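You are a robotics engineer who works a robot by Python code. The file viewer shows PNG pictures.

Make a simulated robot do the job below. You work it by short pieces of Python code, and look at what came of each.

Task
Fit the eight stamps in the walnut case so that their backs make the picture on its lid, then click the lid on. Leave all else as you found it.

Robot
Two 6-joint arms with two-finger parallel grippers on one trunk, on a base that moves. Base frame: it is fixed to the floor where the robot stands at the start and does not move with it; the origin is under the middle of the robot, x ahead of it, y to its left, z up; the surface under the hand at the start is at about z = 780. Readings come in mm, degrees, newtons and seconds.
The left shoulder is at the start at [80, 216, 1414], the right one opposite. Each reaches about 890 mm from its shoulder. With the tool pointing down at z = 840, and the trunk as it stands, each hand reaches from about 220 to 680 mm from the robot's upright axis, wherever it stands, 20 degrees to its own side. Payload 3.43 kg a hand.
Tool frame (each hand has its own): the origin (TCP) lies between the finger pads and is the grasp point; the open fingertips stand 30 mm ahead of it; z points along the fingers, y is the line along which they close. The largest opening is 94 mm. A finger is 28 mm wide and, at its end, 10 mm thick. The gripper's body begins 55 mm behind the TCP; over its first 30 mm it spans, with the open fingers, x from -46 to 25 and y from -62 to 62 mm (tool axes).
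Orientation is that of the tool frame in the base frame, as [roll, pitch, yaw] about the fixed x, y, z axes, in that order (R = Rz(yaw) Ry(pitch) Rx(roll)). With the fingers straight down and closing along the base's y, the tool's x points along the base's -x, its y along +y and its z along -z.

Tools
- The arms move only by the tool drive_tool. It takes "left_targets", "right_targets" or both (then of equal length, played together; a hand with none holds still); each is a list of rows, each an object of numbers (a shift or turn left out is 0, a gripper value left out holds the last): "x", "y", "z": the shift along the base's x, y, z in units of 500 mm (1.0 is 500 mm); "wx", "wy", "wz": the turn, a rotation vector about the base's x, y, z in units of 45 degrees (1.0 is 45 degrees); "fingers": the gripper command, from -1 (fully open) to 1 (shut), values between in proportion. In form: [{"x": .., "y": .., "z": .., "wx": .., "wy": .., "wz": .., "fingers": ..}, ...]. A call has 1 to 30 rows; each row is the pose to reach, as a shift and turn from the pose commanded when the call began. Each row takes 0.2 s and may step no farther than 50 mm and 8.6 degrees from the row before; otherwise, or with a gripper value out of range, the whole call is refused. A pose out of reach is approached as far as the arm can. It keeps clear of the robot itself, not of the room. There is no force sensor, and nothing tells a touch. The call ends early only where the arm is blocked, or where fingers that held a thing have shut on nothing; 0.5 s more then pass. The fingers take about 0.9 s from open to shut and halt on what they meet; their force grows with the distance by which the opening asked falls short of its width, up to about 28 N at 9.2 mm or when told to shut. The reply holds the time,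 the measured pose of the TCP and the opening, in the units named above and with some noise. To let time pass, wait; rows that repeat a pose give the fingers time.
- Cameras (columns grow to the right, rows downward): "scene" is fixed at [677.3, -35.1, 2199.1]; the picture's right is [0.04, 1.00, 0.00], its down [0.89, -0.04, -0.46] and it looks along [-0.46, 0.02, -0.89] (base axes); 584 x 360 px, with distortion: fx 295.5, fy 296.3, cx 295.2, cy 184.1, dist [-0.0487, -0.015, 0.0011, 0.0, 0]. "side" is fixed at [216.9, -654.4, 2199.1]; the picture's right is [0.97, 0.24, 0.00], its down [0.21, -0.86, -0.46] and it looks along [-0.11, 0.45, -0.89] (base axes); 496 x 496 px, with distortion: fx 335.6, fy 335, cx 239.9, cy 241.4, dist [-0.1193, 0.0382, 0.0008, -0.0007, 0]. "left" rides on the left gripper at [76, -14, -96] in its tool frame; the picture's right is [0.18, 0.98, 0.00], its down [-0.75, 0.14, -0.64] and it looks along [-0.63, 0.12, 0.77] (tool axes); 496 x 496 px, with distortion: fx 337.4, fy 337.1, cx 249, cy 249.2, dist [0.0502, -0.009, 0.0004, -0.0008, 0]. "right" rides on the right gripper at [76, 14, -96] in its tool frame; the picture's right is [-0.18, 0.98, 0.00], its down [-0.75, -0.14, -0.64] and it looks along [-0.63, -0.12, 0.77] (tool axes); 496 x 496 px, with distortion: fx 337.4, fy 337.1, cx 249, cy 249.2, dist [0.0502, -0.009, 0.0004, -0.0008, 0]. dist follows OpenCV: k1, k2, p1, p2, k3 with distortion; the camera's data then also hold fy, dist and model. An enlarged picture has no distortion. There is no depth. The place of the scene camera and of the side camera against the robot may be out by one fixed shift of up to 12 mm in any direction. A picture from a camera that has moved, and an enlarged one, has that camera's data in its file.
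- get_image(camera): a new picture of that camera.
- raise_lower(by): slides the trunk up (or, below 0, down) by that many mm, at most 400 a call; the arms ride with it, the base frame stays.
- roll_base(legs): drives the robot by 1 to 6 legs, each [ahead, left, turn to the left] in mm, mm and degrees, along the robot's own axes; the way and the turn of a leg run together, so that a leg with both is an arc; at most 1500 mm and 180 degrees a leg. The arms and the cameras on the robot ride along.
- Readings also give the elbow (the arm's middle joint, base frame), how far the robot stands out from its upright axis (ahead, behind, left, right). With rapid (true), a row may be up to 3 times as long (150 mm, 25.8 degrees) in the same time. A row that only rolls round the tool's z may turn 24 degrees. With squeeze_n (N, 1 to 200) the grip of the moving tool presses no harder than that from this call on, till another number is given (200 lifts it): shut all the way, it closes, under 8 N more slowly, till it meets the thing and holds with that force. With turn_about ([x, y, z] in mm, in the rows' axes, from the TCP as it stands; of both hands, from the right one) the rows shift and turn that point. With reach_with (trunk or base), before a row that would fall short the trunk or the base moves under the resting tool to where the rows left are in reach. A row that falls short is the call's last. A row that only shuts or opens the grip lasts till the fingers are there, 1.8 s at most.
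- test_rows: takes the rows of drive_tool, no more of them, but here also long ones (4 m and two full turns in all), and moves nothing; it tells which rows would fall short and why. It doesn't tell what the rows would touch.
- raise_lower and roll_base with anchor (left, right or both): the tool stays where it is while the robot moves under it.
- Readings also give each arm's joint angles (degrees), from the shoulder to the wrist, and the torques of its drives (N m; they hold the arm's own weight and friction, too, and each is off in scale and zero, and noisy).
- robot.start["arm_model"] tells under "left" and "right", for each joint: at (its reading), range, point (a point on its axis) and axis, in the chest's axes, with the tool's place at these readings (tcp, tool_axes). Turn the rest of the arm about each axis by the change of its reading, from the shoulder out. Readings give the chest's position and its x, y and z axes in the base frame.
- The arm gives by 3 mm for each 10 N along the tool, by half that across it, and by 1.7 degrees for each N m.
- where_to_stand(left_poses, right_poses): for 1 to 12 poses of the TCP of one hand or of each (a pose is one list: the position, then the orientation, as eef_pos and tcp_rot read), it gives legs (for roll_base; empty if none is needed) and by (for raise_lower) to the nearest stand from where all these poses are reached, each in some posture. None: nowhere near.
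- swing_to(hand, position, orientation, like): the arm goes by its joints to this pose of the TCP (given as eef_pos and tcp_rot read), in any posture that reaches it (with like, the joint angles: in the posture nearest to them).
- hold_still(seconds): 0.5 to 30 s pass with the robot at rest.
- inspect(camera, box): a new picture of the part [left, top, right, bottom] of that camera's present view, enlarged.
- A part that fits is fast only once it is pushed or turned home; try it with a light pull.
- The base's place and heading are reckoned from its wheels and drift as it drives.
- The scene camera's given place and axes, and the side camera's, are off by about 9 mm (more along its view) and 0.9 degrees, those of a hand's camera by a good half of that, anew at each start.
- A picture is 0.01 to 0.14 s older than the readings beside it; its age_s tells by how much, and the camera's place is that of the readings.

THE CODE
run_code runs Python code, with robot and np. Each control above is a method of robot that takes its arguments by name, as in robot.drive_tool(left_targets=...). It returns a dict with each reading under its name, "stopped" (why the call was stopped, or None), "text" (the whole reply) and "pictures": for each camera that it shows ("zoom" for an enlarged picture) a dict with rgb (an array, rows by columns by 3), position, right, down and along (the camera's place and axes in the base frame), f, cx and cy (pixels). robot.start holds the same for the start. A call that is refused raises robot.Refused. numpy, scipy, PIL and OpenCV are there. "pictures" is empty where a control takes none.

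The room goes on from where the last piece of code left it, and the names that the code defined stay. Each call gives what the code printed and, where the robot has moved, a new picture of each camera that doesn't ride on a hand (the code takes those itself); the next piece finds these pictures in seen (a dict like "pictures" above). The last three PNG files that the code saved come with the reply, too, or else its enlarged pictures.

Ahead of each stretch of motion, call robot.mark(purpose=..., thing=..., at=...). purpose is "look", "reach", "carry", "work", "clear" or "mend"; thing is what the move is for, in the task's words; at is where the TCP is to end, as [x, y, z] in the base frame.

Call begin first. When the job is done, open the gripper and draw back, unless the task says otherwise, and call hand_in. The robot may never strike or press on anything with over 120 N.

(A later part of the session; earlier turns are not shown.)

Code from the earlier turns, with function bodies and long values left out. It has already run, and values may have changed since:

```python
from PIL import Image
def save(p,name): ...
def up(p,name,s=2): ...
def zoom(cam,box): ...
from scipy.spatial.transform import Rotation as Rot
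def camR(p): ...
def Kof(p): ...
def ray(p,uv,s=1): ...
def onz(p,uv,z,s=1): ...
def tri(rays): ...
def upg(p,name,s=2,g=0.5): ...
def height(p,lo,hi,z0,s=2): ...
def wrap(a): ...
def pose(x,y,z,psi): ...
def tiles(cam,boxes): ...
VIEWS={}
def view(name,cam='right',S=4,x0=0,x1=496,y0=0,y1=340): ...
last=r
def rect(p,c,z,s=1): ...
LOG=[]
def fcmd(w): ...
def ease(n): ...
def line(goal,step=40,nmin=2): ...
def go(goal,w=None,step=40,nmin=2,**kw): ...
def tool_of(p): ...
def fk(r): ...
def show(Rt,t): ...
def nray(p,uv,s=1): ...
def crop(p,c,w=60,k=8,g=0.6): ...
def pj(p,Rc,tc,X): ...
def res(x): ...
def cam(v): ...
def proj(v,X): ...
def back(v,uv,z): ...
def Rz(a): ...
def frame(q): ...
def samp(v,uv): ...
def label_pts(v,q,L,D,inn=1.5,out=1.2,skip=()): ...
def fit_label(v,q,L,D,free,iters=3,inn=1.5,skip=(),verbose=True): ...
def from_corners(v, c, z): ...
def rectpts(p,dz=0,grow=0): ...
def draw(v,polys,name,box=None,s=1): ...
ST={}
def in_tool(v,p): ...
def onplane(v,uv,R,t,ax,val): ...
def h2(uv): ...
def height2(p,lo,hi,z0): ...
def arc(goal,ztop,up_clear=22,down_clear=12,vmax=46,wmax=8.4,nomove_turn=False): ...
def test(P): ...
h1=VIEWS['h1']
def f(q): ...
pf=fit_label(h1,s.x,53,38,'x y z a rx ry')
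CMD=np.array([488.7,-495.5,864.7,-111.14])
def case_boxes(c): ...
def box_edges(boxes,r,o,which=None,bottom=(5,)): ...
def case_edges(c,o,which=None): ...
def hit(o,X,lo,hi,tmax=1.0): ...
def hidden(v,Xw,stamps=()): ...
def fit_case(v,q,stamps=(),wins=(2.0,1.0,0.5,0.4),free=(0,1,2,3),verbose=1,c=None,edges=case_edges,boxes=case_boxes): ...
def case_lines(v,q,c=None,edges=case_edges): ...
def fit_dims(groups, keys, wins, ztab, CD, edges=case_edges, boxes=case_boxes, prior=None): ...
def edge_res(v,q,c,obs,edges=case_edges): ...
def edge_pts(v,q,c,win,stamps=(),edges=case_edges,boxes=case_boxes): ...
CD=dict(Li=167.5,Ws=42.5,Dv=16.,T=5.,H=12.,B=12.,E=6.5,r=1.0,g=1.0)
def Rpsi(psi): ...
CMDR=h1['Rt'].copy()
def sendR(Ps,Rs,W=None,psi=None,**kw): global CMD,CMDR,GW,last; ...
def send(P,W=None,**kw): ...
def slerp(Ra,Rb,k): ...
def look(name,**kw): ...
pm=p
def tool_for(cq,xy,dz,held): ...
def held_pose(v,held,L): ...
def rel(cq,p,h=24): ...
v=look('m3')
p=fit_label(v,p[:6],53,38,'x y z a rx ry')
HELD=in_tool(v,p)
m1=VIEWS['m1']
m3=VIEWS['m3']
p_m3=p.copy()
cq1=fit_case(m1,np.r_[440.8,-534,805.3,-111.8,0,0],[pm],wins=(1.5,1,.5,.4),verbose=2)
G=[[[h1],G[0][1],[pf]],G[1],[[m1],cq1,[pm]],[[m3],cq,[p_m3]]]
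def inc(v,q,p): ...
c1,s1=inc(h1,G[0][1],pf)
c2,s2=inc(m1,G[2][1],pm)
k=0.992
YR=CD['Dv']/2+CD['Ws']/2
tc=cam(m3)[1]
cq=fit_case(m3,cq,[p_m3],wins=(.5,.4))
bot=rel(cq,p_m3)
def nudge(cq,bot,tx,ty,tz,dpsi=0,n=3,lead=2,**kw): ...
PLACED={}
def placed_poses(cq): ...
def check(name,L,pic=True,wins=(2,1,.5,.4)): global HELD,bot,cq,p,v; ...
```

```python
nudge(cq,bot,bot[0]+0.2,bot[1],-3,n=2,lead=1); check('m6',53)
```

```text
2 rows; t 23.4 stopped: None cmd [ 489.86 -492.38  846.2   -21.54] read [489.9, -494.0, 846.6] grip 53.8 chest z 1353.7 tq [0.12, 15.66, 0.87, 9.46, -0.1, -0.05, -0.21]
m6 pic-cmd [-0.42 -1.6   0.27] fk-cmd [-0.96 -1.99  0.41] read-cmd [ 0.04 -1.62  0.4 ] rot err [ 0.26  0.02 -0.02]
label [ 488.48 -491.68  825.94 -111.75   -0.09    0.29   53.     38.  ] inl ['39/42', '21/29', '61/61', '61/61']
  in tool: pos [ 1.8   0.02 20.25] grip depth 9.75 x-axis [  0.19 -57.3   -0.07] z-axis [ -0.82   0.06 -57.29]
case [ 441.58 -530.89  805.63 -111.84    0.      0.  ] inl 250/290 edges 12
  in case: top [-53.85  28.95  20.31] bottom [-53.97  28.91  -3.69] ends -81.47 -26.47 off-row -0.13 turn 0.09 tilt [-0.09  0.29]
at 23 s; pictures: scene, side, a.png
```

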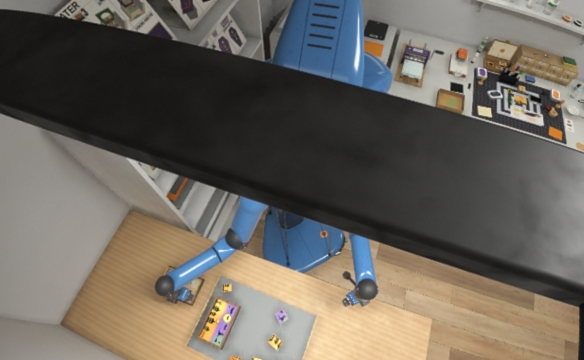

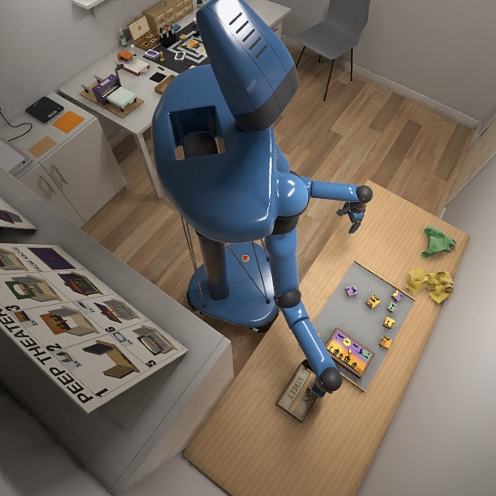

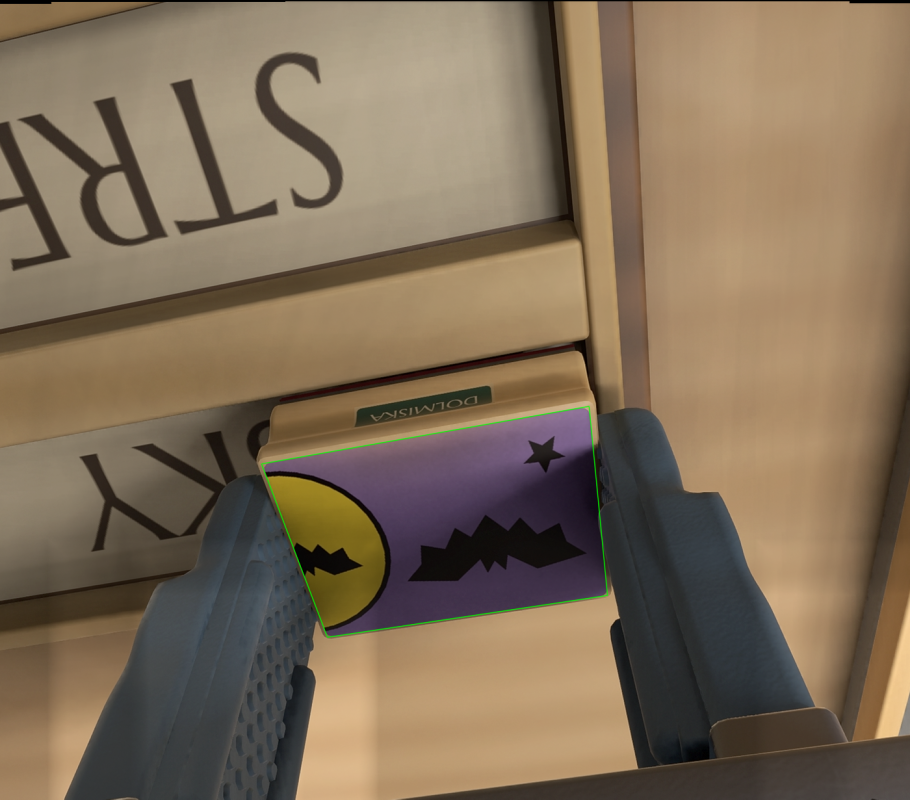

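```python
nudge(cq,bot,-CD['Li']/2+27.5+0.2,YR,-11.3,n=3,lead=3); check('m7',53)
```

```text
3 rows; t 24.3 stopped: None cmd [ 490.59 -490.93  838.6   -21.54] read [489.7, -492.5, 839.9] grip 53.8 chest z 1353.7 tq [-0.95, 14.1, 0.83, 8.82, 0.23, -0.34, -0.18]
m7 pic-cmd [ 0.63 -0.75  0.31] fk-cmd [ 0.28 -0.96  0.51] read-cmd [-0.89 -1.57  1.3 ] rot err [ 0.15 -0.03 -0.02]
label [ 489.25 -490.28  818.29 -111.79    0.02    0.13   53.     38.  ] inl ['39/42', '19/28', '61/61', '61/61']
  in tool: pos [ 1.77  0.02 20.28] grip depth 9.72 x-axis [  0.23 -57.3   -0.14] z-axis [ -0.8    0.14 -57.29]
case [ 440.97 -530.92  805.07 -111.74    0.      0.  ] inl 241/265 edges 10
  in case: top [-55.64  29.8   13.22] bottom [-55.69  29.8  -10.78] ends -83.19 -28.19 off-row 0.76 turn -0.05 tilt [0.02 0.13]
at 24 s; pictures: scene, side, a.png
```

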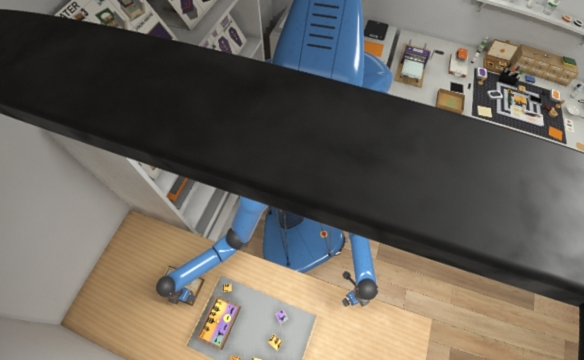

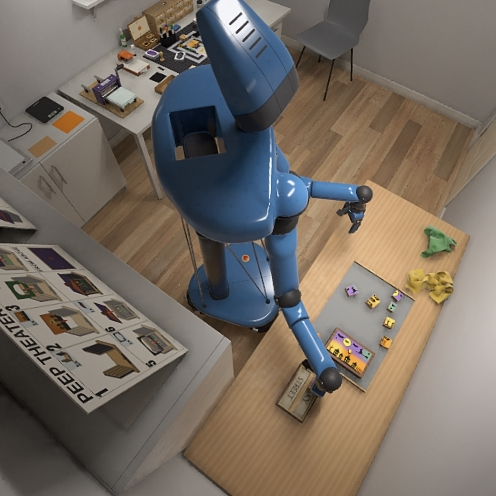

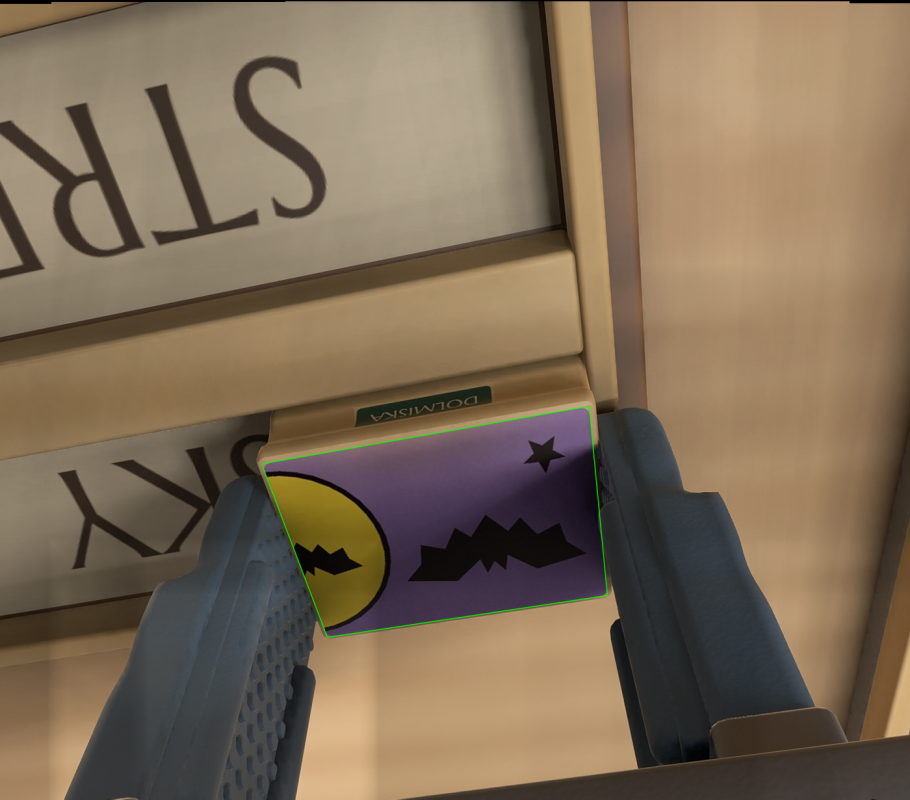

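```python
PLACED['moon1']=np.array([bot[0],bot[1],12.2,0,53.])
def release_to(goal,w0,w1,thing_old,thing_new,ztop=888):
    robot.mark(purpose='clear',thing=thing_old,at=[float(CMD[0]),float(CMD[1]),float(CMD[2])])
    sendR([CMD[:3].copy()],[CMDR],[w0])
    robot.mark(purpose='reach',thing=thing_new,at=[float(goal[0]),float(goal[1]),833.])
    P=arc(goal,ztop,up_clear=18,down_clear=6)
    return send(P,[None]*3+[w1]*(len(P)-3),check=True)
q=ST['tree']
release_to([q[0],q[1],858,q[3]],63,54,'stamp with the bat and the left half of the moon','stamp with the tree')
def find(v,name,L=None,free='x y z a'):
    q=ST[name].copy(); L=L or q[6]; best=None
    for dx,dy in [(0,0),(1.5,1.5),(-1.5,1.5),(1.5,-1.5),(-1.5,-1.5)]:
        try:
            pp=fit_label(v,q[:6]+[dx,dy,0,0,0,0],L,38,'x y a',inn=2.0,verbose=False); pp=fit_label(v,pp[:6],L,38,free,inn=1.3,verbose=False)
            P=label_pts(v,pp[:6],pp[6],38,inn=1.3,out=0.5); X=(back(v,P[:,1:],pp[2])-pp[:3])@Rz(pp[3])
            sc_=(np.abs(np.choose(P[:,0].astype(int),[X[:,0]-pp[6]/2,-X[:,0]-pp[6]/2,X[:,1]-19,-X[:,1]-19]))<0.12).sum()
        except Exception as e: continue
        if best is None or sc_>best[0]: best=(sc_,pp)
    print(name,end=' '); return fit_label(v,best[1][:6],best[1][6],38,free,inn=1.0)
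v=look('t1'); p=find(v,'tree'); in_tool(v,p)
draw(v,[(rectpts(p),(0,255,0))],'a.png',s=0.5)
```

```text
1 rows; t 25.1 stopped: None cmd [ 490.59 -490.93  838.6   -21.54] read [490.1, -492.0, 839.4] grip 63.0 chest z 1353.7 tq [-0.03, 15.82, 0.76, 8.87, -0.14, -0.14, -0.19]
14 rows; t 28.4 stopped: None cmd [ 767.66 -174.21  858.    -15.2 ] read [767.8, -176.9, 856.2] grip 54.3 chest z 1353.7 tq [0.22, 19.63, 0.71, 9.28, -0.07, -0.04, -0.23]
t1 pic-cmd [ 0.35 -1.01 -0.81] fk-cmd [ 0.23 -1.9  -0.52] read-cmd [ 0.14 -2.69 -1.8 ] rot err [ 0.06 -0.04 -0.05]
tree label [ 766.34 -175.06  812.92  -15.32    0.      0.     35.97   38.  ] inl ['28/42', '42/42', '39/39', '39/39']
  in tool: pos [ 1.07 -1.24 45.08] grip depth -15.08 x-axis [-57.3   -0.07   0.02] z-axis [ -0.02   0.07 -57.3 ]
at 28 s; pictures: scene, side, a.png
```

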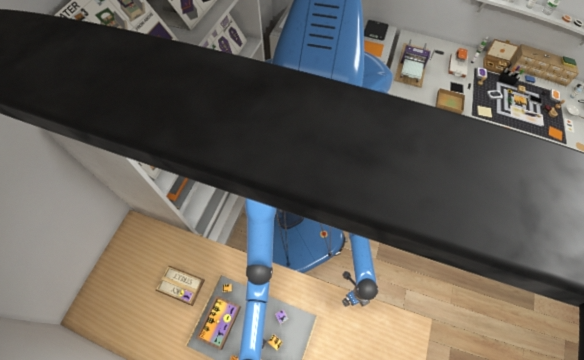

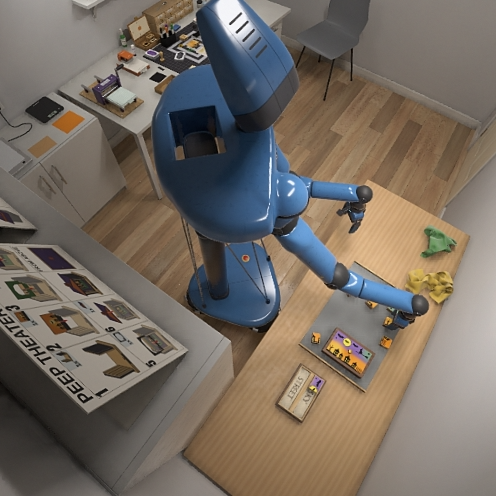

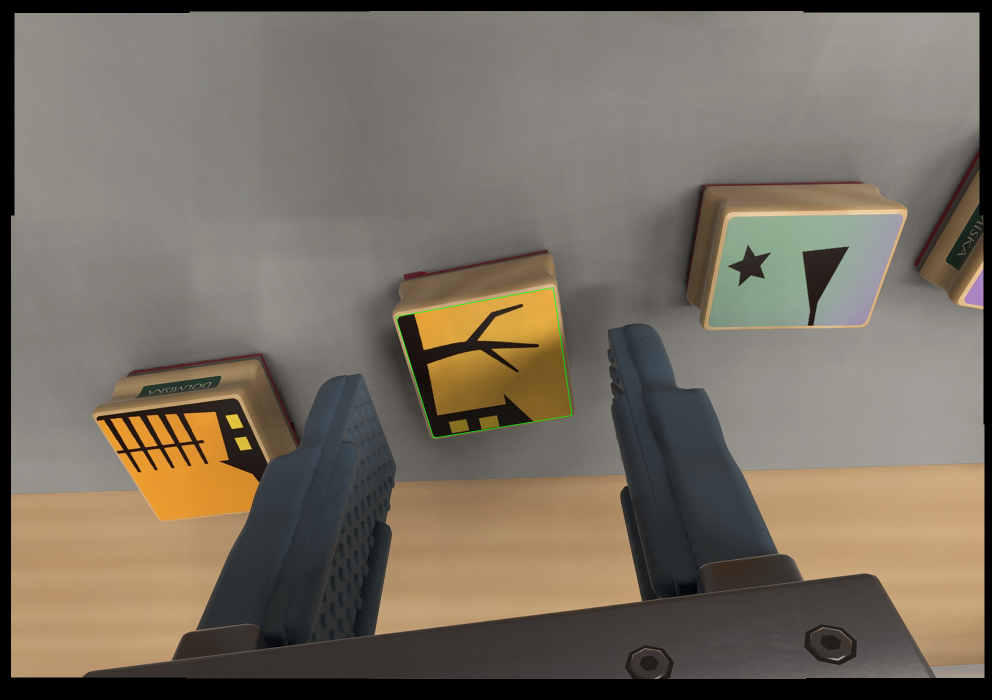

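```python
t1=VIEWS['t1']
ST['broom']=fit_label(t1,*from_corners(t1,[(1410,655),(1450,428),(1808,425),(1734,650)],812.9),'x y a L D')
ST['fence']=fit_label(t1,*from_corners(t1,[(585,1015),(324,1040),(194,832),(478,796)],812.9),'x y a L D')
def grab(p,name,depth=9.3,dx=0,psi=None,force=22):
    global HELD
    psi=p[3] if psi is None else psi; psi=CMD[3]+wrap(psi-CMD[3])
    c=p[:3]+Rz(p[3])@[dx,0,0]
    P,_=line([c[0],c[1],p[2]+30-depth,psi],step=13)
    send(P+[P[-1]],[None]*len(P)+[0],squeeze_n=force)
    v=look(name,x0=130,x1=370,y0=100,y1=330); ST['_']=p.copy(); q=find(v,'_'); q=fit_label(v,q[:6],p[6],38,'x y z a rx ry',inn=0.8); HELD=in_tool(v,q)
    draw(v,[(rectpts(q),(0,255,0))],'a.png',box=(600,450,1400,1150),s=0.6); return q
p[6]=36; q=grab(p,'t2')
robot.mark(purpose='carry',thing='stamp with the tree',at=[438,-461,838])
send([CMD+[0,0,dz,0] for dz in (5,15,22)])
v=look('t3',x0=130,x1=370,y0=100,y1=330); q=fit_label(v,held_pose(v,HELD,36)[:6],36,38,'x y z a rx ry',inn=1.0); HELD=in_tool(v,q)
draw(v,[(rectpts(q),(0,255,0))],'b.png',box=(600,450,1400,1150),s=0.6)
```

```text
label [776.19 -99.76 812.9  154.62   0.     0.    25.97  38.03] inl ['42/42', '42/42', '27/27', '27/27']
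label [ 756.75 -262.59  812.9  -107.82    0.      0.     40.     37.98] inl ['42/42', '25/26', '32/33', '44/44']
3 rows; t 30.0 stopped: None cmd [ 766.34 -175.06  833.62  -15.32] read [765.9, -175.0, 834.0] grip 39.0 chest z 1353.7 tq [0.04, 20.29, 0.85, 8.49, -0.14, -0.01, -0.21]
t2 pic-cmd [-0.25  0.86  0.19] fk-cmd [-0.67 -0.69  0.94] read-cmd [-0.44  0.06  0.38] rot err [0.07 0.1  0.04]
_ label [ 767.18 -175.27  811.22  -15.32    0.      0.     36.     38.  ] inl ['28/42', '42/42', '7/7', '39/39']
label [ 767.16 -175.26  811.25  -15.33   -0.05    0.07   36.     38.  ] inl ['28/42', '42/42', '7/7', '39/39']
  in tool: pos [-0.89  0.02 22.37] grip depth 7.63 x-axis [-57.3   -0.05  -0.05] z-axis [  0.05   0.1  -57.3 ]
3 rows; t 31.1 stopped: None cmd [ 766.34 -175.06  855.62  -15.32] read [765.7, -175.8, 856.1] grip 39.0 chest z 1353.7 tq [0.2, 20.5, 0.79, 8.69, -0.12, -0.11, -0.2]
t3 pic-cmd [-0.38  0.62  0.72] fk-cmd [-0.23 -2.07  1.09] read-cmd [-0.64 -0.74  0.48] rot err [0.04 0.06 0.05]
label [ 767.2  -175.28  833.22  -15.33   -0.11   -0.     36.     38.  ] inl ['28/42', '42/42', '7/7', '39/39']
  in tool: pos [-0.91  0.01 22.4 ] grip depth 7.60 x-axis [-57.3   -0.06  -0.08] z-axis [  0.08   0.13 -57.3 ]
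at 31 s; pictures: scene, side, a.png, b.png
```

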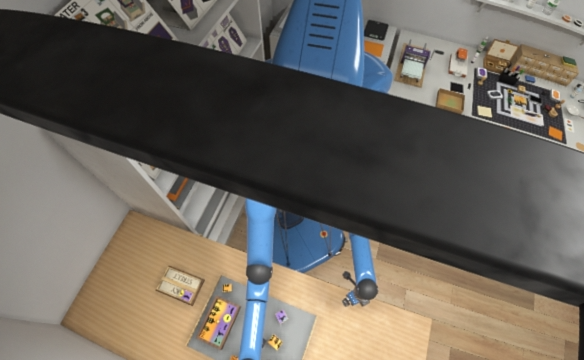

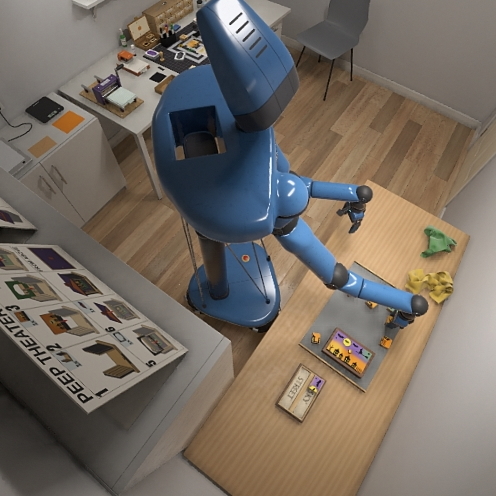

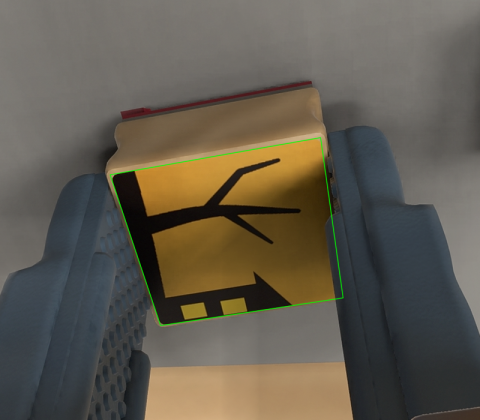

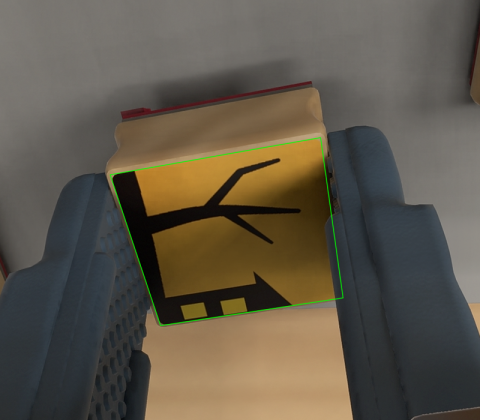

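```python
def carry(xy,name,L,dz=4,psi=None,ztop=903,up_clear=22):
    tg,Rt_,X1=tool_for(cq,xy,24+dz,HELD); y=Rt_[:,1]; ps=np.degrees(np.arctan2(y[1],y[0]))-90
    ps=(psi if psi is not None else -111)+wrap(ps-(psi if psi is not None else -111))
    P=arc(np.r_[tg,ps],ztop,up_clear=up_clear,down_clear=16)
    r=send(P,check=True)
    if r['stopped']: save(look(name),'a.png'); raise RuntimeError(r['stopped'])
    check(name,L,wins=(3,2,1,.5,.4))
carry((-62,-YR),'t4',36,up_clear=4)
```

```text
17 rows; t 34.9 stopped: None cmd [ 437.22 -461.74  855.47 -111.68] read [437.8, -461.9, 855.1] grip 39.0 chest z 1353.7 tq [0.26, 12.49, 0.83, 9.07, 0.0, -0.06, -0.21]
t4 pic-cmd [0.36 1.66 0.84] fk-cmd [-0.3   0.17 -0.08] read-cmd [ 0.58 -0.16 -0.37] rot err [-0.13 -0.01  0.1 ]
label [ 436.89 -462.64  833.05 -111.62   -0.06   -0.17   36.     38.  ] inl ['28/42', '42/42', '17/18', '39/39']
  in tool: pos [-0.91  0.   22.42] grip depth 7.58 x-axis [-57.3   -0.04  -0.06] z-axis [  0.06   0.11 -57.3 ]
case [ 441.99 -532.59  806.06 -111.69    0.      0.  ] inl 275/294 edges 11
  in case: top [-63.11 -30.59  26.99] bottom [-63.04 -30.61   2.99] ends -82.04 -44.04 off-row -1.57 turn 0.08 tilt [-0.06 -0.17]
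at 35 s; pictures: scene, side, a.png
```

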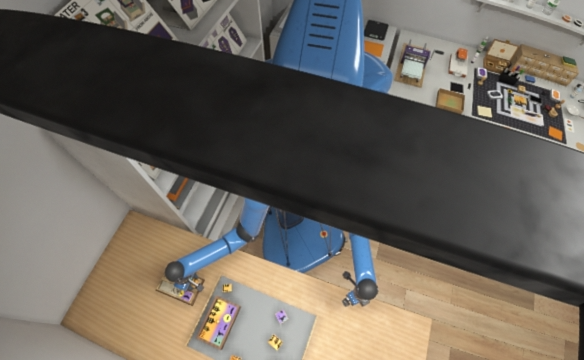

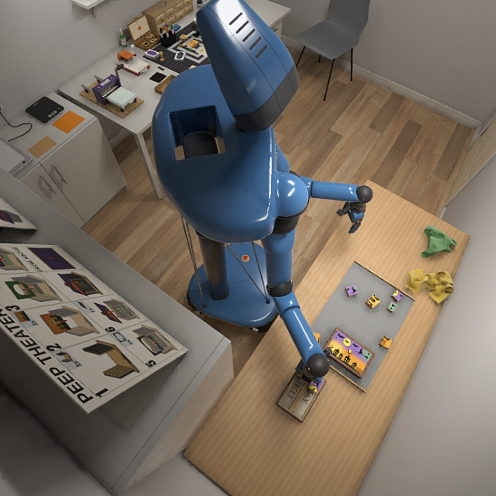

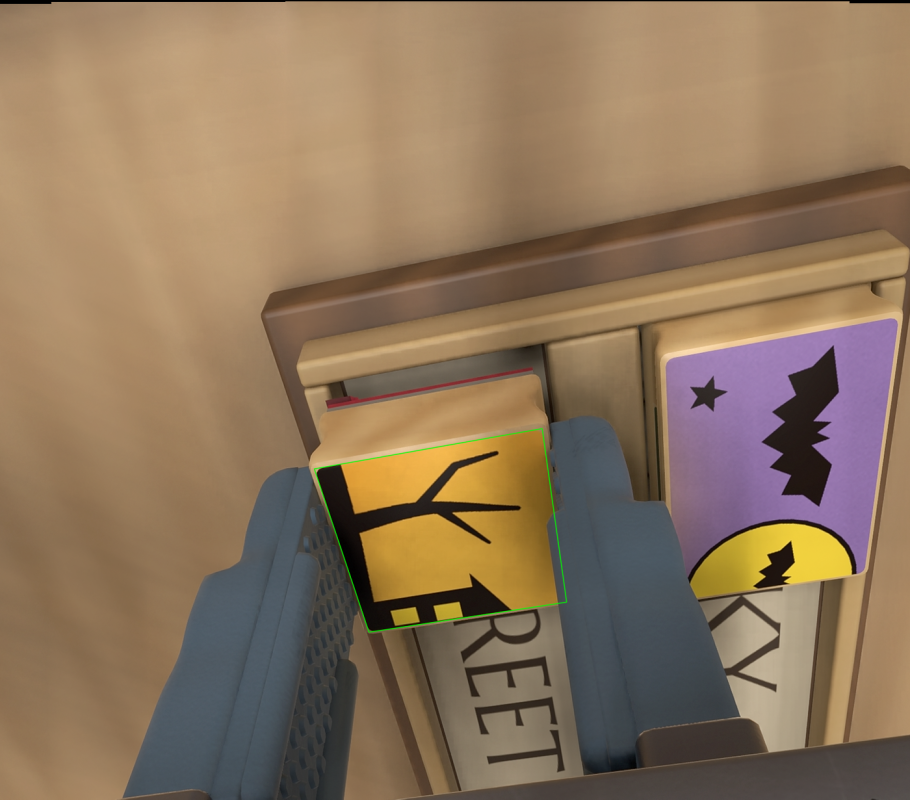

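```python
def remeasure(v,cq,names):
    for n in names:
        s=PLACED[n]; q=np.r_[cq[:3]+Rz(cq[3])@s[:3],cq[3]+s[3],0,0]
        q=fit_label(v,q,s[4],38,'x y z a',inn=1.0); t=(q[:3]-cq[:3])@Rz(cq[3]); print('  ',n,t,'ends %.2f %.2f'%(t[0]-s[4]/2-1,t[0]+s[4]/2+1),'turn %.2f'%wrap(q[3]-cq[3]))
remeasure(v,cq,['moon1'])
nudge(cq,bot,-62.3,-YR-0.15,2.0,n=1,lead=1); check('t5',36)
```

```text
label [ 490.11 -491.81  818.19 -111.69    0.      0.     53.     38.  ] inl ['35/39', '42/42', '61/61', '38/40']
   moon1 [-55.67  29.64  12.13] ends -83.17 -28.17 turn 0.01
1 rows; t 35.3 stopped: None cmd [ 438.27 -462.95  854.48 -111.68] read [438.4, -462.2, 854.7] grip 39.0 chest z 1353.7 tq [-0.31, 13.17, 0.8, 9.29, -0.25, -0.04, -0.16]
t5 pic-cmd [ 0.7   1.37 -0.05] fk-cmd [-0.67  0.39 -0.94] read-cmd [0.13 0.75 0.22] rot err [-0.07 -0.05  0.09]
label [ 437.97 -463.82  832.09 -111.62   -0.06   -0.08   36.     38.  ] inl ['28/42', '42/42', '17/18', '39/39']
  in tool: pos [-0.9   0.01 22.39] grip depth 7.61 x-axis [-57.3   -0.04  -0.03] z-axis [  0.03   0.12 -57.3 ]
case [ 442.27 -532.64  806.75 -111.69    0.      0.  ] inl 276/282 edges 11
  in case: top [-62.36 -29.43  25.33] bottom [-62.33 -29.46   1.33] ends -81.33 -43.33 off-row -0.42 turn 0.07 tilt [-0.06 -0.08]
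at 35 s; pictures: scene, side, a.png
```

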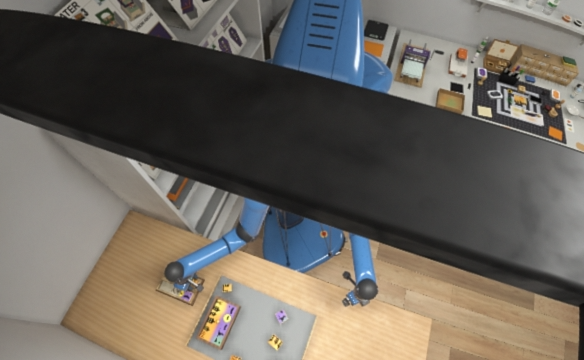

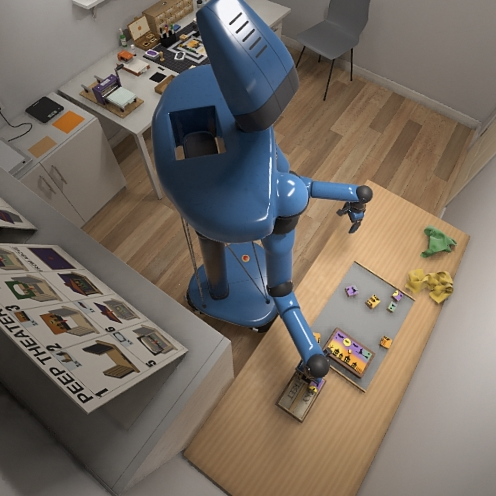

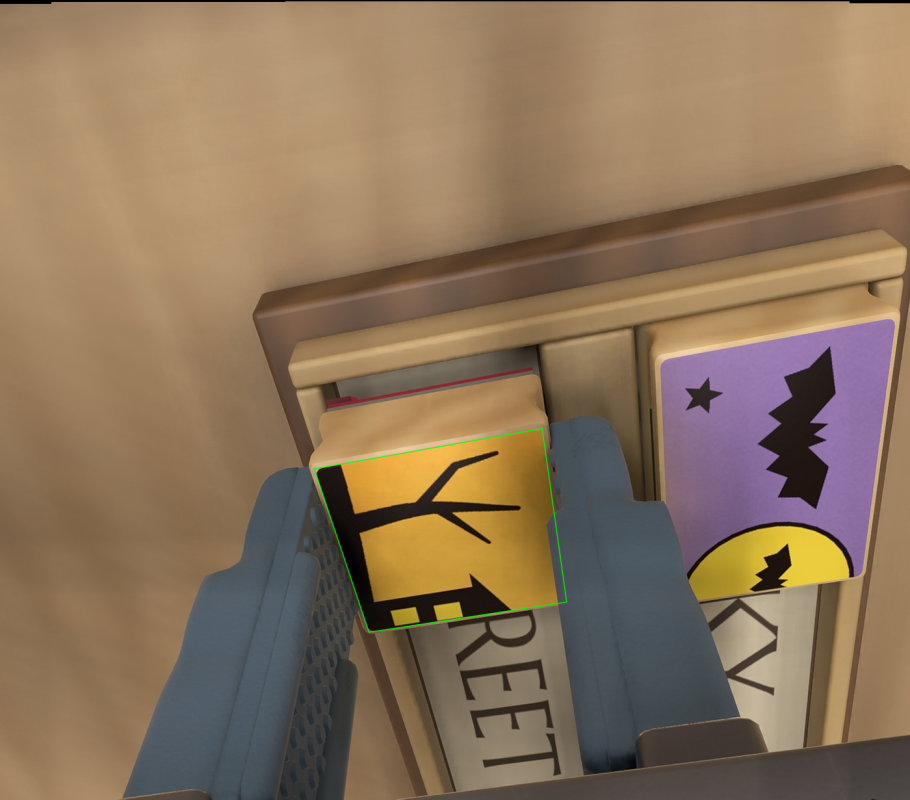

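```python
def enter(name,L,row,dy=None,tx=None):
    d0=30-HELD[1][2]; ty=row*YR if dy is None else bot[1]+dy
    nudge(cq,bot,bot[0] if tx is None else tx,ty,-3.2,n=2,lead=1); check(name,L)
    ok=bot[2]<-1.8 and abs(30-HELD[1][2]-d0)<0.4 and max(abs(p[4:6]))<0.8
    print('entered' if ok else 'NOT ENTERED'); return ok
def seat(name,L,row,tx,key):
    nudge(cq,bot,tx,row*YR,-11.4,n=3,lead=3); check(name,L); PLACED[key]=np.array([bot[0],bot[1],12.1,wrap(p[3]-cq[3]),float(L)])
if enter('t6',36,-1,dy=0.35): seat('t7',36,-1,-CD['Li']/2+19+0.15,'tree')
```

```text
2 rows; t 36.1 stopped: None cmd [ 438.59 -463.08  849.95 -111.68] read [439.6, -462.2, 850.1] grip 39.0 chest z 1353.7 tq [-0.02, 13.34, 0.76, 8.76, -0.13, -0.05, -0.21]
t6 pic-cmd [-0.07  1.48 -0.75] fk-cmd [ 0.03 -1.05  0.47] read-cmd [1.01 0.88 0.15] rot err [-0.14 -0.07  0.08]
label [ 438.29 -463.99  827.52 -111.64    0.     -0.16   36.     38.  ] inl ['28/42', '42/42', '17/18', '39/39']
  in tool: pos [-0.92  0.   22.43] grip depth 7.57 x-axis [-57.3   -0.04  -0.05] z-axis [  0.05   0.12 -57.3 ]
case [ 441.78 -531.84  806.06 -111.71    0.      0.  ] inl 237/245 edges 11
  in case: top [-61.74 -28.35  21.46] bottom [-61.68 -28.34  -2.54] ends -80.68 -42.68 off-row 0.69 turn 0.07 tilt [ 0.   -0.16]
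entered
3 rows; t 37.1 stopped: None cmd [ 438.86 -460.53  841.08 -111.68] read [437.8, -460.7, 841.6] grip 39.0 chest z 1353.7 tq [0.24, 13.25, 0.94, 8.58, 0.11, -0.14, -0.25]
t7 pic-cmd [ 1.25 -0.12  1.  ] fk-cmd [-0.69 -0.49  0.57] read-cmd [-1.06 -0.17  0.52] rot err [-0.13 -0.03  0.08]
label [ 438.54 -461.44  818.65 -111.66   -0.09   -0.17   36.     38.  ] inl ['28/42', '42/42', '17/18', '39/39']
  in tool: pos [-0.92  0.01 22.43] grip depth 7.57 x-axis [-57.3   -0.06  -0.06] z-axis [  0.06   0.16 -57.3 ]
case [ 442.35 -531.94  805.55 -111.68    0.      0.  ] inl 199/199 edges 10
  in case: top [-64.09 -29.59  13.1 ] bottom [-64.03 -29.63 -10.9 ] ends -83.03 -45.03 off-row -0.59 turn 0.03 tilt [-0.09 -0.17]
at 37 s; pictures: scene, side, a.png
```

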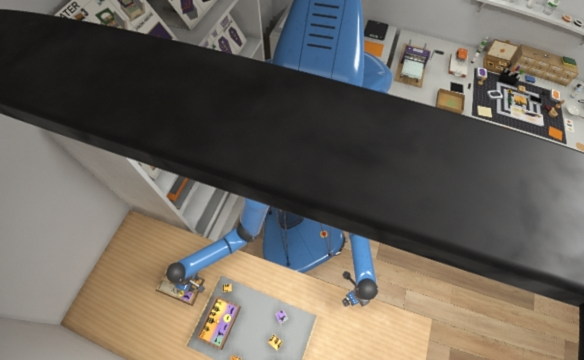

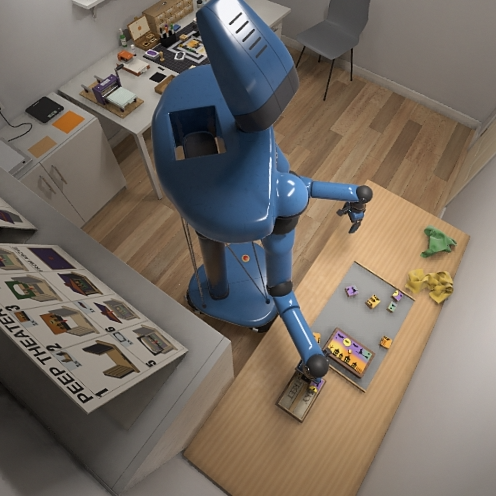

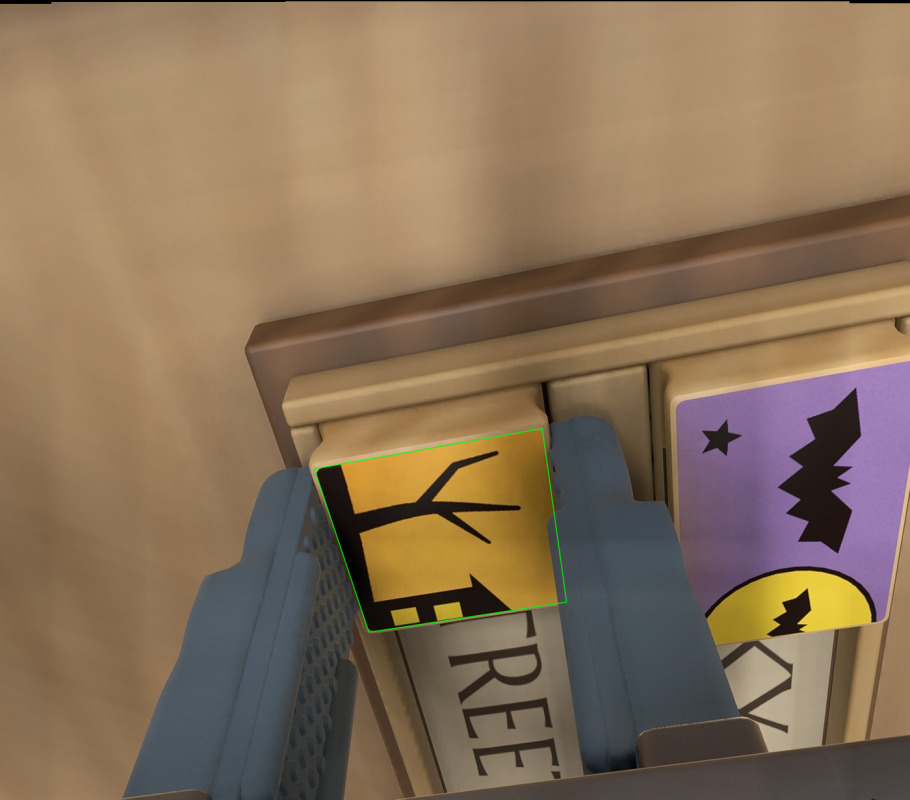

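```python
ST['houses']=np.array([690.1,-95,812.3,-129,0,0,50,38.]); ST['moon2']=np.array([797,-42,812.3,-35,0,0,33,38.]); ST['h2']=np.array([464.5,-309.5,812.3,2.3,0,0,30,38.])
q=ST['houses']
release_to([q[0],q[1],858,q[3]],46,54,'stamp with the tree','stamp with the three houses')
v=look('s1'); p=find(v,'houses',free='x y z a L'); in_tool(v,p)
draw(v,[(rectpts(p),(0,255,0))],'a.png',s=0.5)
```

```text
1 rows; t 37.8 stopped: None cmd [ 438.86 -460.53  841.08 -111.68] read [438.2, -460.7, 841.2] grip 45.9 chest z 1353.7 tq [-0.09, 12.94, 0.74, 9.05, -0.15, -0.11, -0.2]
15 rows; t 41.1 stopped: None cmd [ 690.1  -95.   858.  -129. ] read [689.5, -96.9, 857.8] grip 54.1 chest z 1353.7 tq [-0.14, 15.57, 0.95, 9.42, -0.03, -0.03, -0.22]
s1 pic-cmd [ 1.15 -0.1  -1.14] fk-cmd [-0.04 -1.93  1.19] read-cmd [-0.6 -1.9 -0.2] rot err [-0.24 -0.15  0.11]
houses label [ 690.46  -95.63  811.45 -129.73    0.      0.     50.01   38.  ] inl ['28/42', '41/42', '57/57', '57/57']
  in tool: pos [-0.19  0.46 46.55] grip depth -16.55 x-axis [-57.29  -0.85   0.09] z-axis [ -0.09   0.26 -57.3 ]
at 41 s; pictures: scene, side, a.png
```

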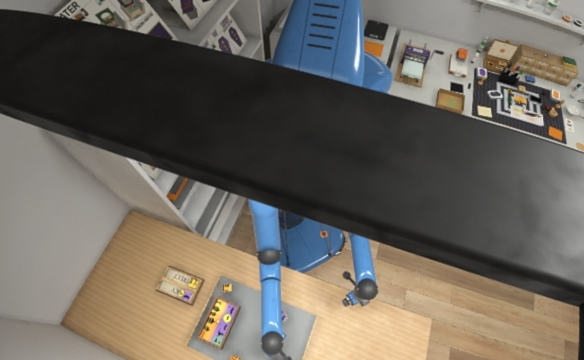

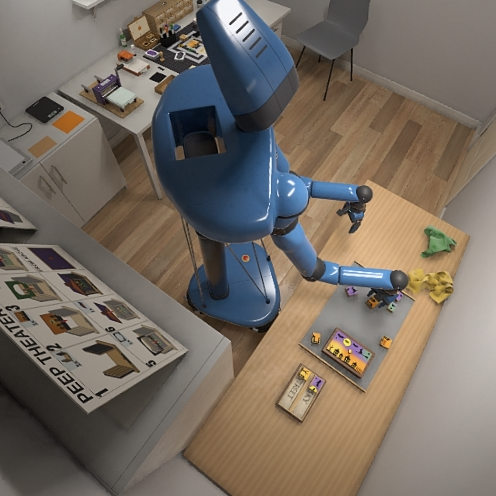

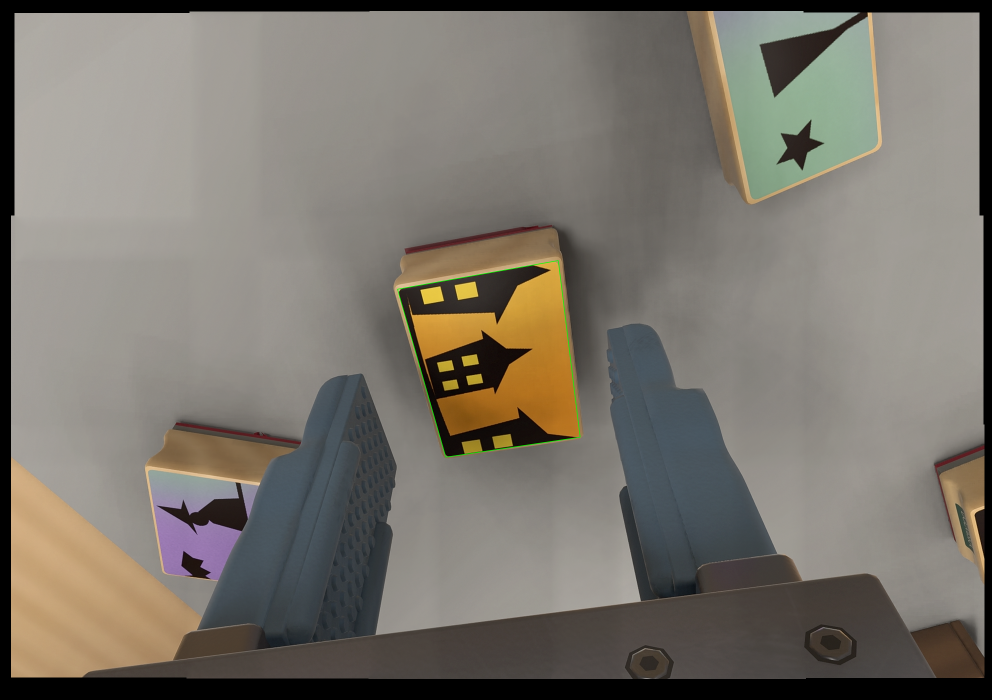

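```python
p[6]=50; q=grab(p,'s2',depth=8.8)
robot.mark(purpose='carry',thing='stamp with the three houses',at=[422,-503,839])
cq[:3]=[442.1,-532.4,806.1]
carry((-45+4+26,-YR),'s3',50,dz=3)
remeasure(v,cq,['tree'])
```

```text
3 rows; t 42.8 stopped: None cmd [ 690.46  -95.63  832.65 -129.73] read [690.6, -97.0, 833.4] grip 39.0 chest z 1353.7 tq [0.08, 16.21, 0.82, 8.5, -0.11, -0.01, -0.22]
s2 pic-cmd [0.55 0.13 1.94] fk-cmd [-0.78 -0.93  0.92] read-cmd [ 0.14 -1.37  0.75] rot err [-0.21  0.04 -0.06]
_ label [ 690.2   -96.04  811.04 -129.73    0.      0.     50.     38.  ] inl ['28/42', '41/42', '26/27', '57/57']
label [ 690.19  -96.05  811.03 -129.72    0.07   -0.04   50.     38.  ] inl ['28/42', '41/42', '26/27', '57/57']
  in tool: pos [-0.42  0.03 21.62] grip depth 8.38 x-axis [-57.3    0.07   0.15] z-axis [ -0.15   0.03 -57.3 ]
17 rows; t 44.9 stopped: None cmd [ 420.8  -507.27  854.72 -111.75] read [564.4, -287.5, 900.1] grip 39.0 chest z 1353.7 tq [-0.26, 12.69, 0.73, 8.49, -0.25, -0.01, -0.16]
s3 pic-cmd [144.75 221.18  46.21] fk-cmd [143.34 219.04  45.64] read-cmd [143.6  219.77  45.38] rot err [-0.09 -0.33 -9.71]
label [ 420.72 -507.68  833.1  -121.42    0.25    0.23   50.     38.  ] inl ['28/42', '41/42', '26/27', '57/57']
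  in tool: pos [-0.41  0.02 21.62] grip depth 8.38 x-axis [-57.3    0.04   0.17] z-axis [ -0.17   0.08 -57.3 ]
case [ 441.7  -532.24  800.63 -112.41    0.      0.  ] inl 16/26 edges 4
  in case: top [-14.7  -28.76  32.47] bottom [-14.78 -28.64   8.47] ends -40.78 11.22 off-row 0.40 turn -9.01 tilt [0.25 0.23]
Traceback (most recent call last):
  File "code41", line 6, in <module>
    remeasure(v,cq,['tree'])
    ~~~~~~~~~^^^^^^^^^^^^^^^
  File "code38", line 5, in remeasure
    q=fit_label(v,q,s[4],38,'x y z a',inn=1.0); t=(q[:3]-cq[:3])@Rz(cq[3]); print('  ',n,t,'ends %.2f %.2f'%(t[0]-s[4]/2-1,t[0]+s[4]/2+1),'turn %.2f'%wrap(q[3]-cq[3]))
  File "code19", line 36, in fit_label
    e=P[:,0].astype(int); d=np.c_[(P[:,1]-v['cx'])/v['f'],(P[:,2]-v['cy'])/v['f'],np.ones(len(P))]@Rc.T
      ~^^^^^
IndexError: too many indices for array: array is 1-dimensional, but 2 were indexed
at 45 s; pictures: scene, side, a.png
```

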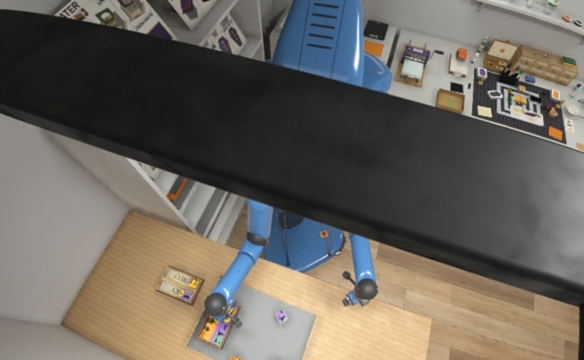

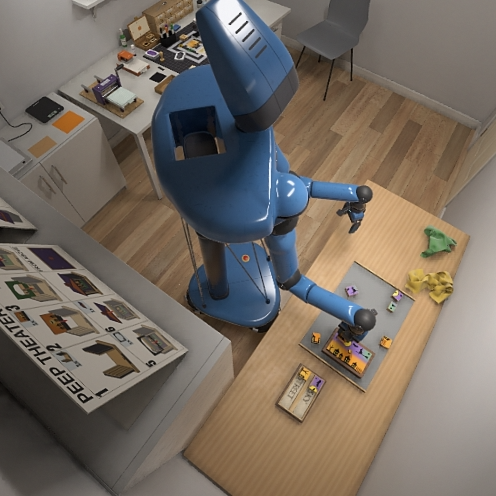

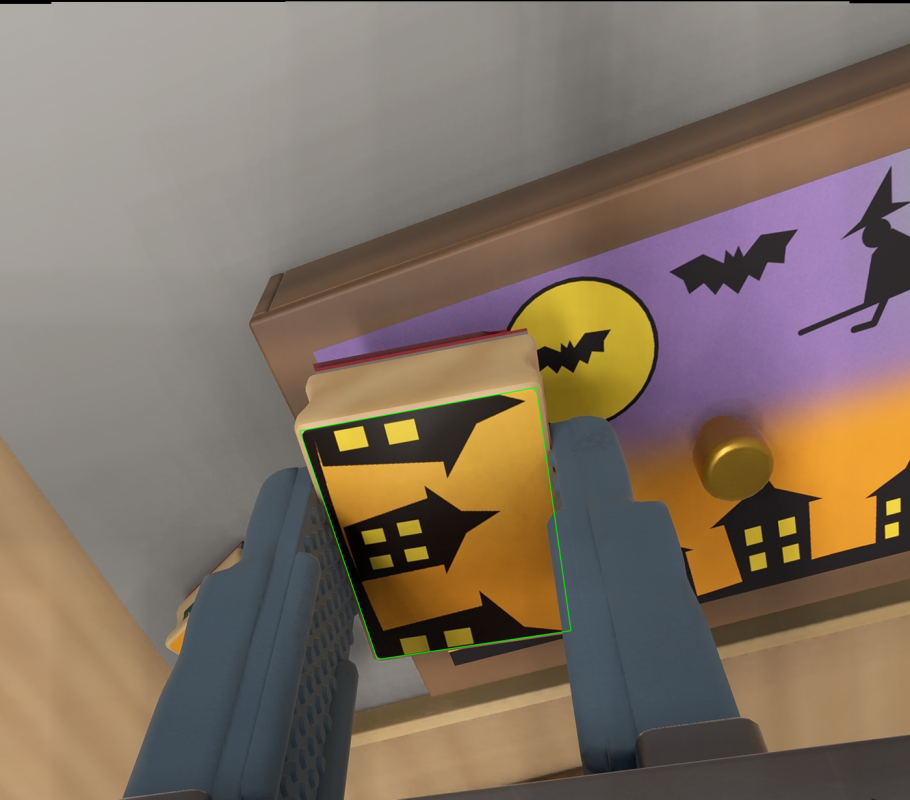

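```python
print(last['text']); print(last.keys())
Image.new('RGB',(8,8)).save('a.png')
```

```text
time: 44.9
left_eef_pos: [531.7, 250.1, 876.5]
left_tcp_rot: [180.0, -0.2, -154.4]
left_grip_width: 94.1
left_joint angles: [-28.6, 25.9, 0.0, 77.6, 0.0, -103.6, 28.6]
left_joint torques: [-0.79, 15.54, 0.11, 7.0, 0.07, 0.24, 0.02]
left_elbow: [211.9, 265.9, 1043.2]
right_eef_pos: [564.4, -287.5, 900.1]
right_tcp_rot: [179.7, 0.0, 58.6]
right_grip_width: 39.0
right_joint angles: [52.0, 8.9, 0.0, 106.7, 0.1, -115.2, 95.3]
right_joint torques: [-0.26, 12.69, 0.73, 8.49, -0.25, -0.01, -0.16]
right_elbow: [293.3, -154.5, 1002.0]
right hand out of reach, approached as far as the arm can: row 8 (row 8: joint 5 at its end (1 is at the shoulder); short by 12.0 mm and 1.0 degrees)
right joints allow a turn about the tool's z of: [70.0, -260.0]
trunk travel left (down, up): [-685.0, 155.0]
robot x, y, heading: [43.8, 50.5, 25.7]
stands out: [579.0, 401.0, 372.0, 581.0]
chest position: [43.2, 46.6, 1353.7]
chest axes: [[0.9011, 0.4337, 0.0], [-0.4337, 0.9011, 0.0003], [0.0001, -0.0003, 1.0]]
dict_keys(['stopped', 'text', 'time', 'left_eef_pos', 'left_tcp_rot', 'left_grip_width', 'left_joint angles', 'left_joint torques', 'left_elbow', 'right_eef_pos', 'right_tcp_rot', 'right_grip_width', 'right_joint angles', 'right_joint torques', 'right_elbow', 'right hand out of reach, approached as far as the arm can', "right joints allow a turn about the tool's z of", 'trunk travel left (down, up)', 'robot x, y, heading', 'stands out', 'chest position', 'chest axes', 'pictures'])
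at 45 s; pictures: a.png
```

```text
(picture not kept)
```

```python
s3=VIEWS['s3']; goal=CMD.copy()
CMD=LOG[-2][0].copy(); P=arc(goal,903,up_clear=22,down_clear=16); print('row 8 was',P[7])
now=np.mean([tool_of(s3)[1],fk(last)[1],fk(last)[1],last['right_eef_pos']],0); print('now',now,Rot.from_matrix(s3['Rt']).as_euler('xyz',degrees=True))
s3['t']=now+[0,0.8,0]
CMD=np.r_[now+[0,0.8,0],-121.4]; CMDR=Rpsi(-121.4)
cq=np.array([442.1,-532.4,806.1,-111.69,0,0])
def zmax(xy):
    r=np.hypot(xy[0]-208.6,xy[1]+112.7); a=np.arcsin(np.clip((r-304)/364,-1,1)); return 1354-364*np.cos(a)+101-205-7
_sendR=sendR
def sendR(Ps,Rs,W=None,**kw):
    for q in Ps:
        if q[2]>zmax(q): raise RuntimeError(f'too high {q} {zmax(q)}')
    r=_sendR(Ps,Rs,W,**kw)
    if 'out of reach' in r['text']: print(r['text']); raise RuntimeError('short')
    return r
P=arc(goal+[0,0,20,0],889,up_clear=0,down_clear=4)
a=CMD.copy(); b=goal+[0,0,19,0]; ks=ease(8)
P=[a+(b-a)*k for k in ks]
for q,zz in zip(P,[889,888,888,888,888,886,880,b[2]]): q[2]=zz
print(np.array(P),[round(zmax(q)) for q in P])
r=send(P); v=look('s4'); draw(v,[],'a.png',s=0.5)
```

```text
row 8 was [ 559.1  -296.15  903.   -120.97]
now [ 564.56 -287.52  900.44] [179.66  -0.07  58.54]
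[[ 558.57 -295.91  889.   -121.  ]
 [ 540.6  -323.48  888.   -119.79]
 [ 516.64 -360.24  888.   -118.18]
 [ 492.68 -397.    888.   -116.58]
 [ 468.72 -433.76  888.   -114.97]
 [ 444.76 -470.52  886.   -113.36]
 [ 426.79 -498.08  880.   -112.15]
 [ 420.8  -507.27  873.72 -111.75]] [891, 890, 891, 892, 896, 901, 907, 909]
8 rows; t 47.0 stopped: None cmd [ 420.8  -507.27  873.72 -111.75] read [423.4, -511.0, 873.0] grip 39.0 chest z 1353.7 tq [-0.46, 14.25, 0.71, 9.38, -0.19, -0.16, -0.18]
s4 pic-cmd [ 4.28 -2.45 -1.97] fk-cmd [ 2.32 -4.08 -1.33] read-cmd [ 2.6  -3.73 -0.72] rot err [-0.05 -0.46 -0.21]
at 47 s; pictures: scene, side, a.png
```

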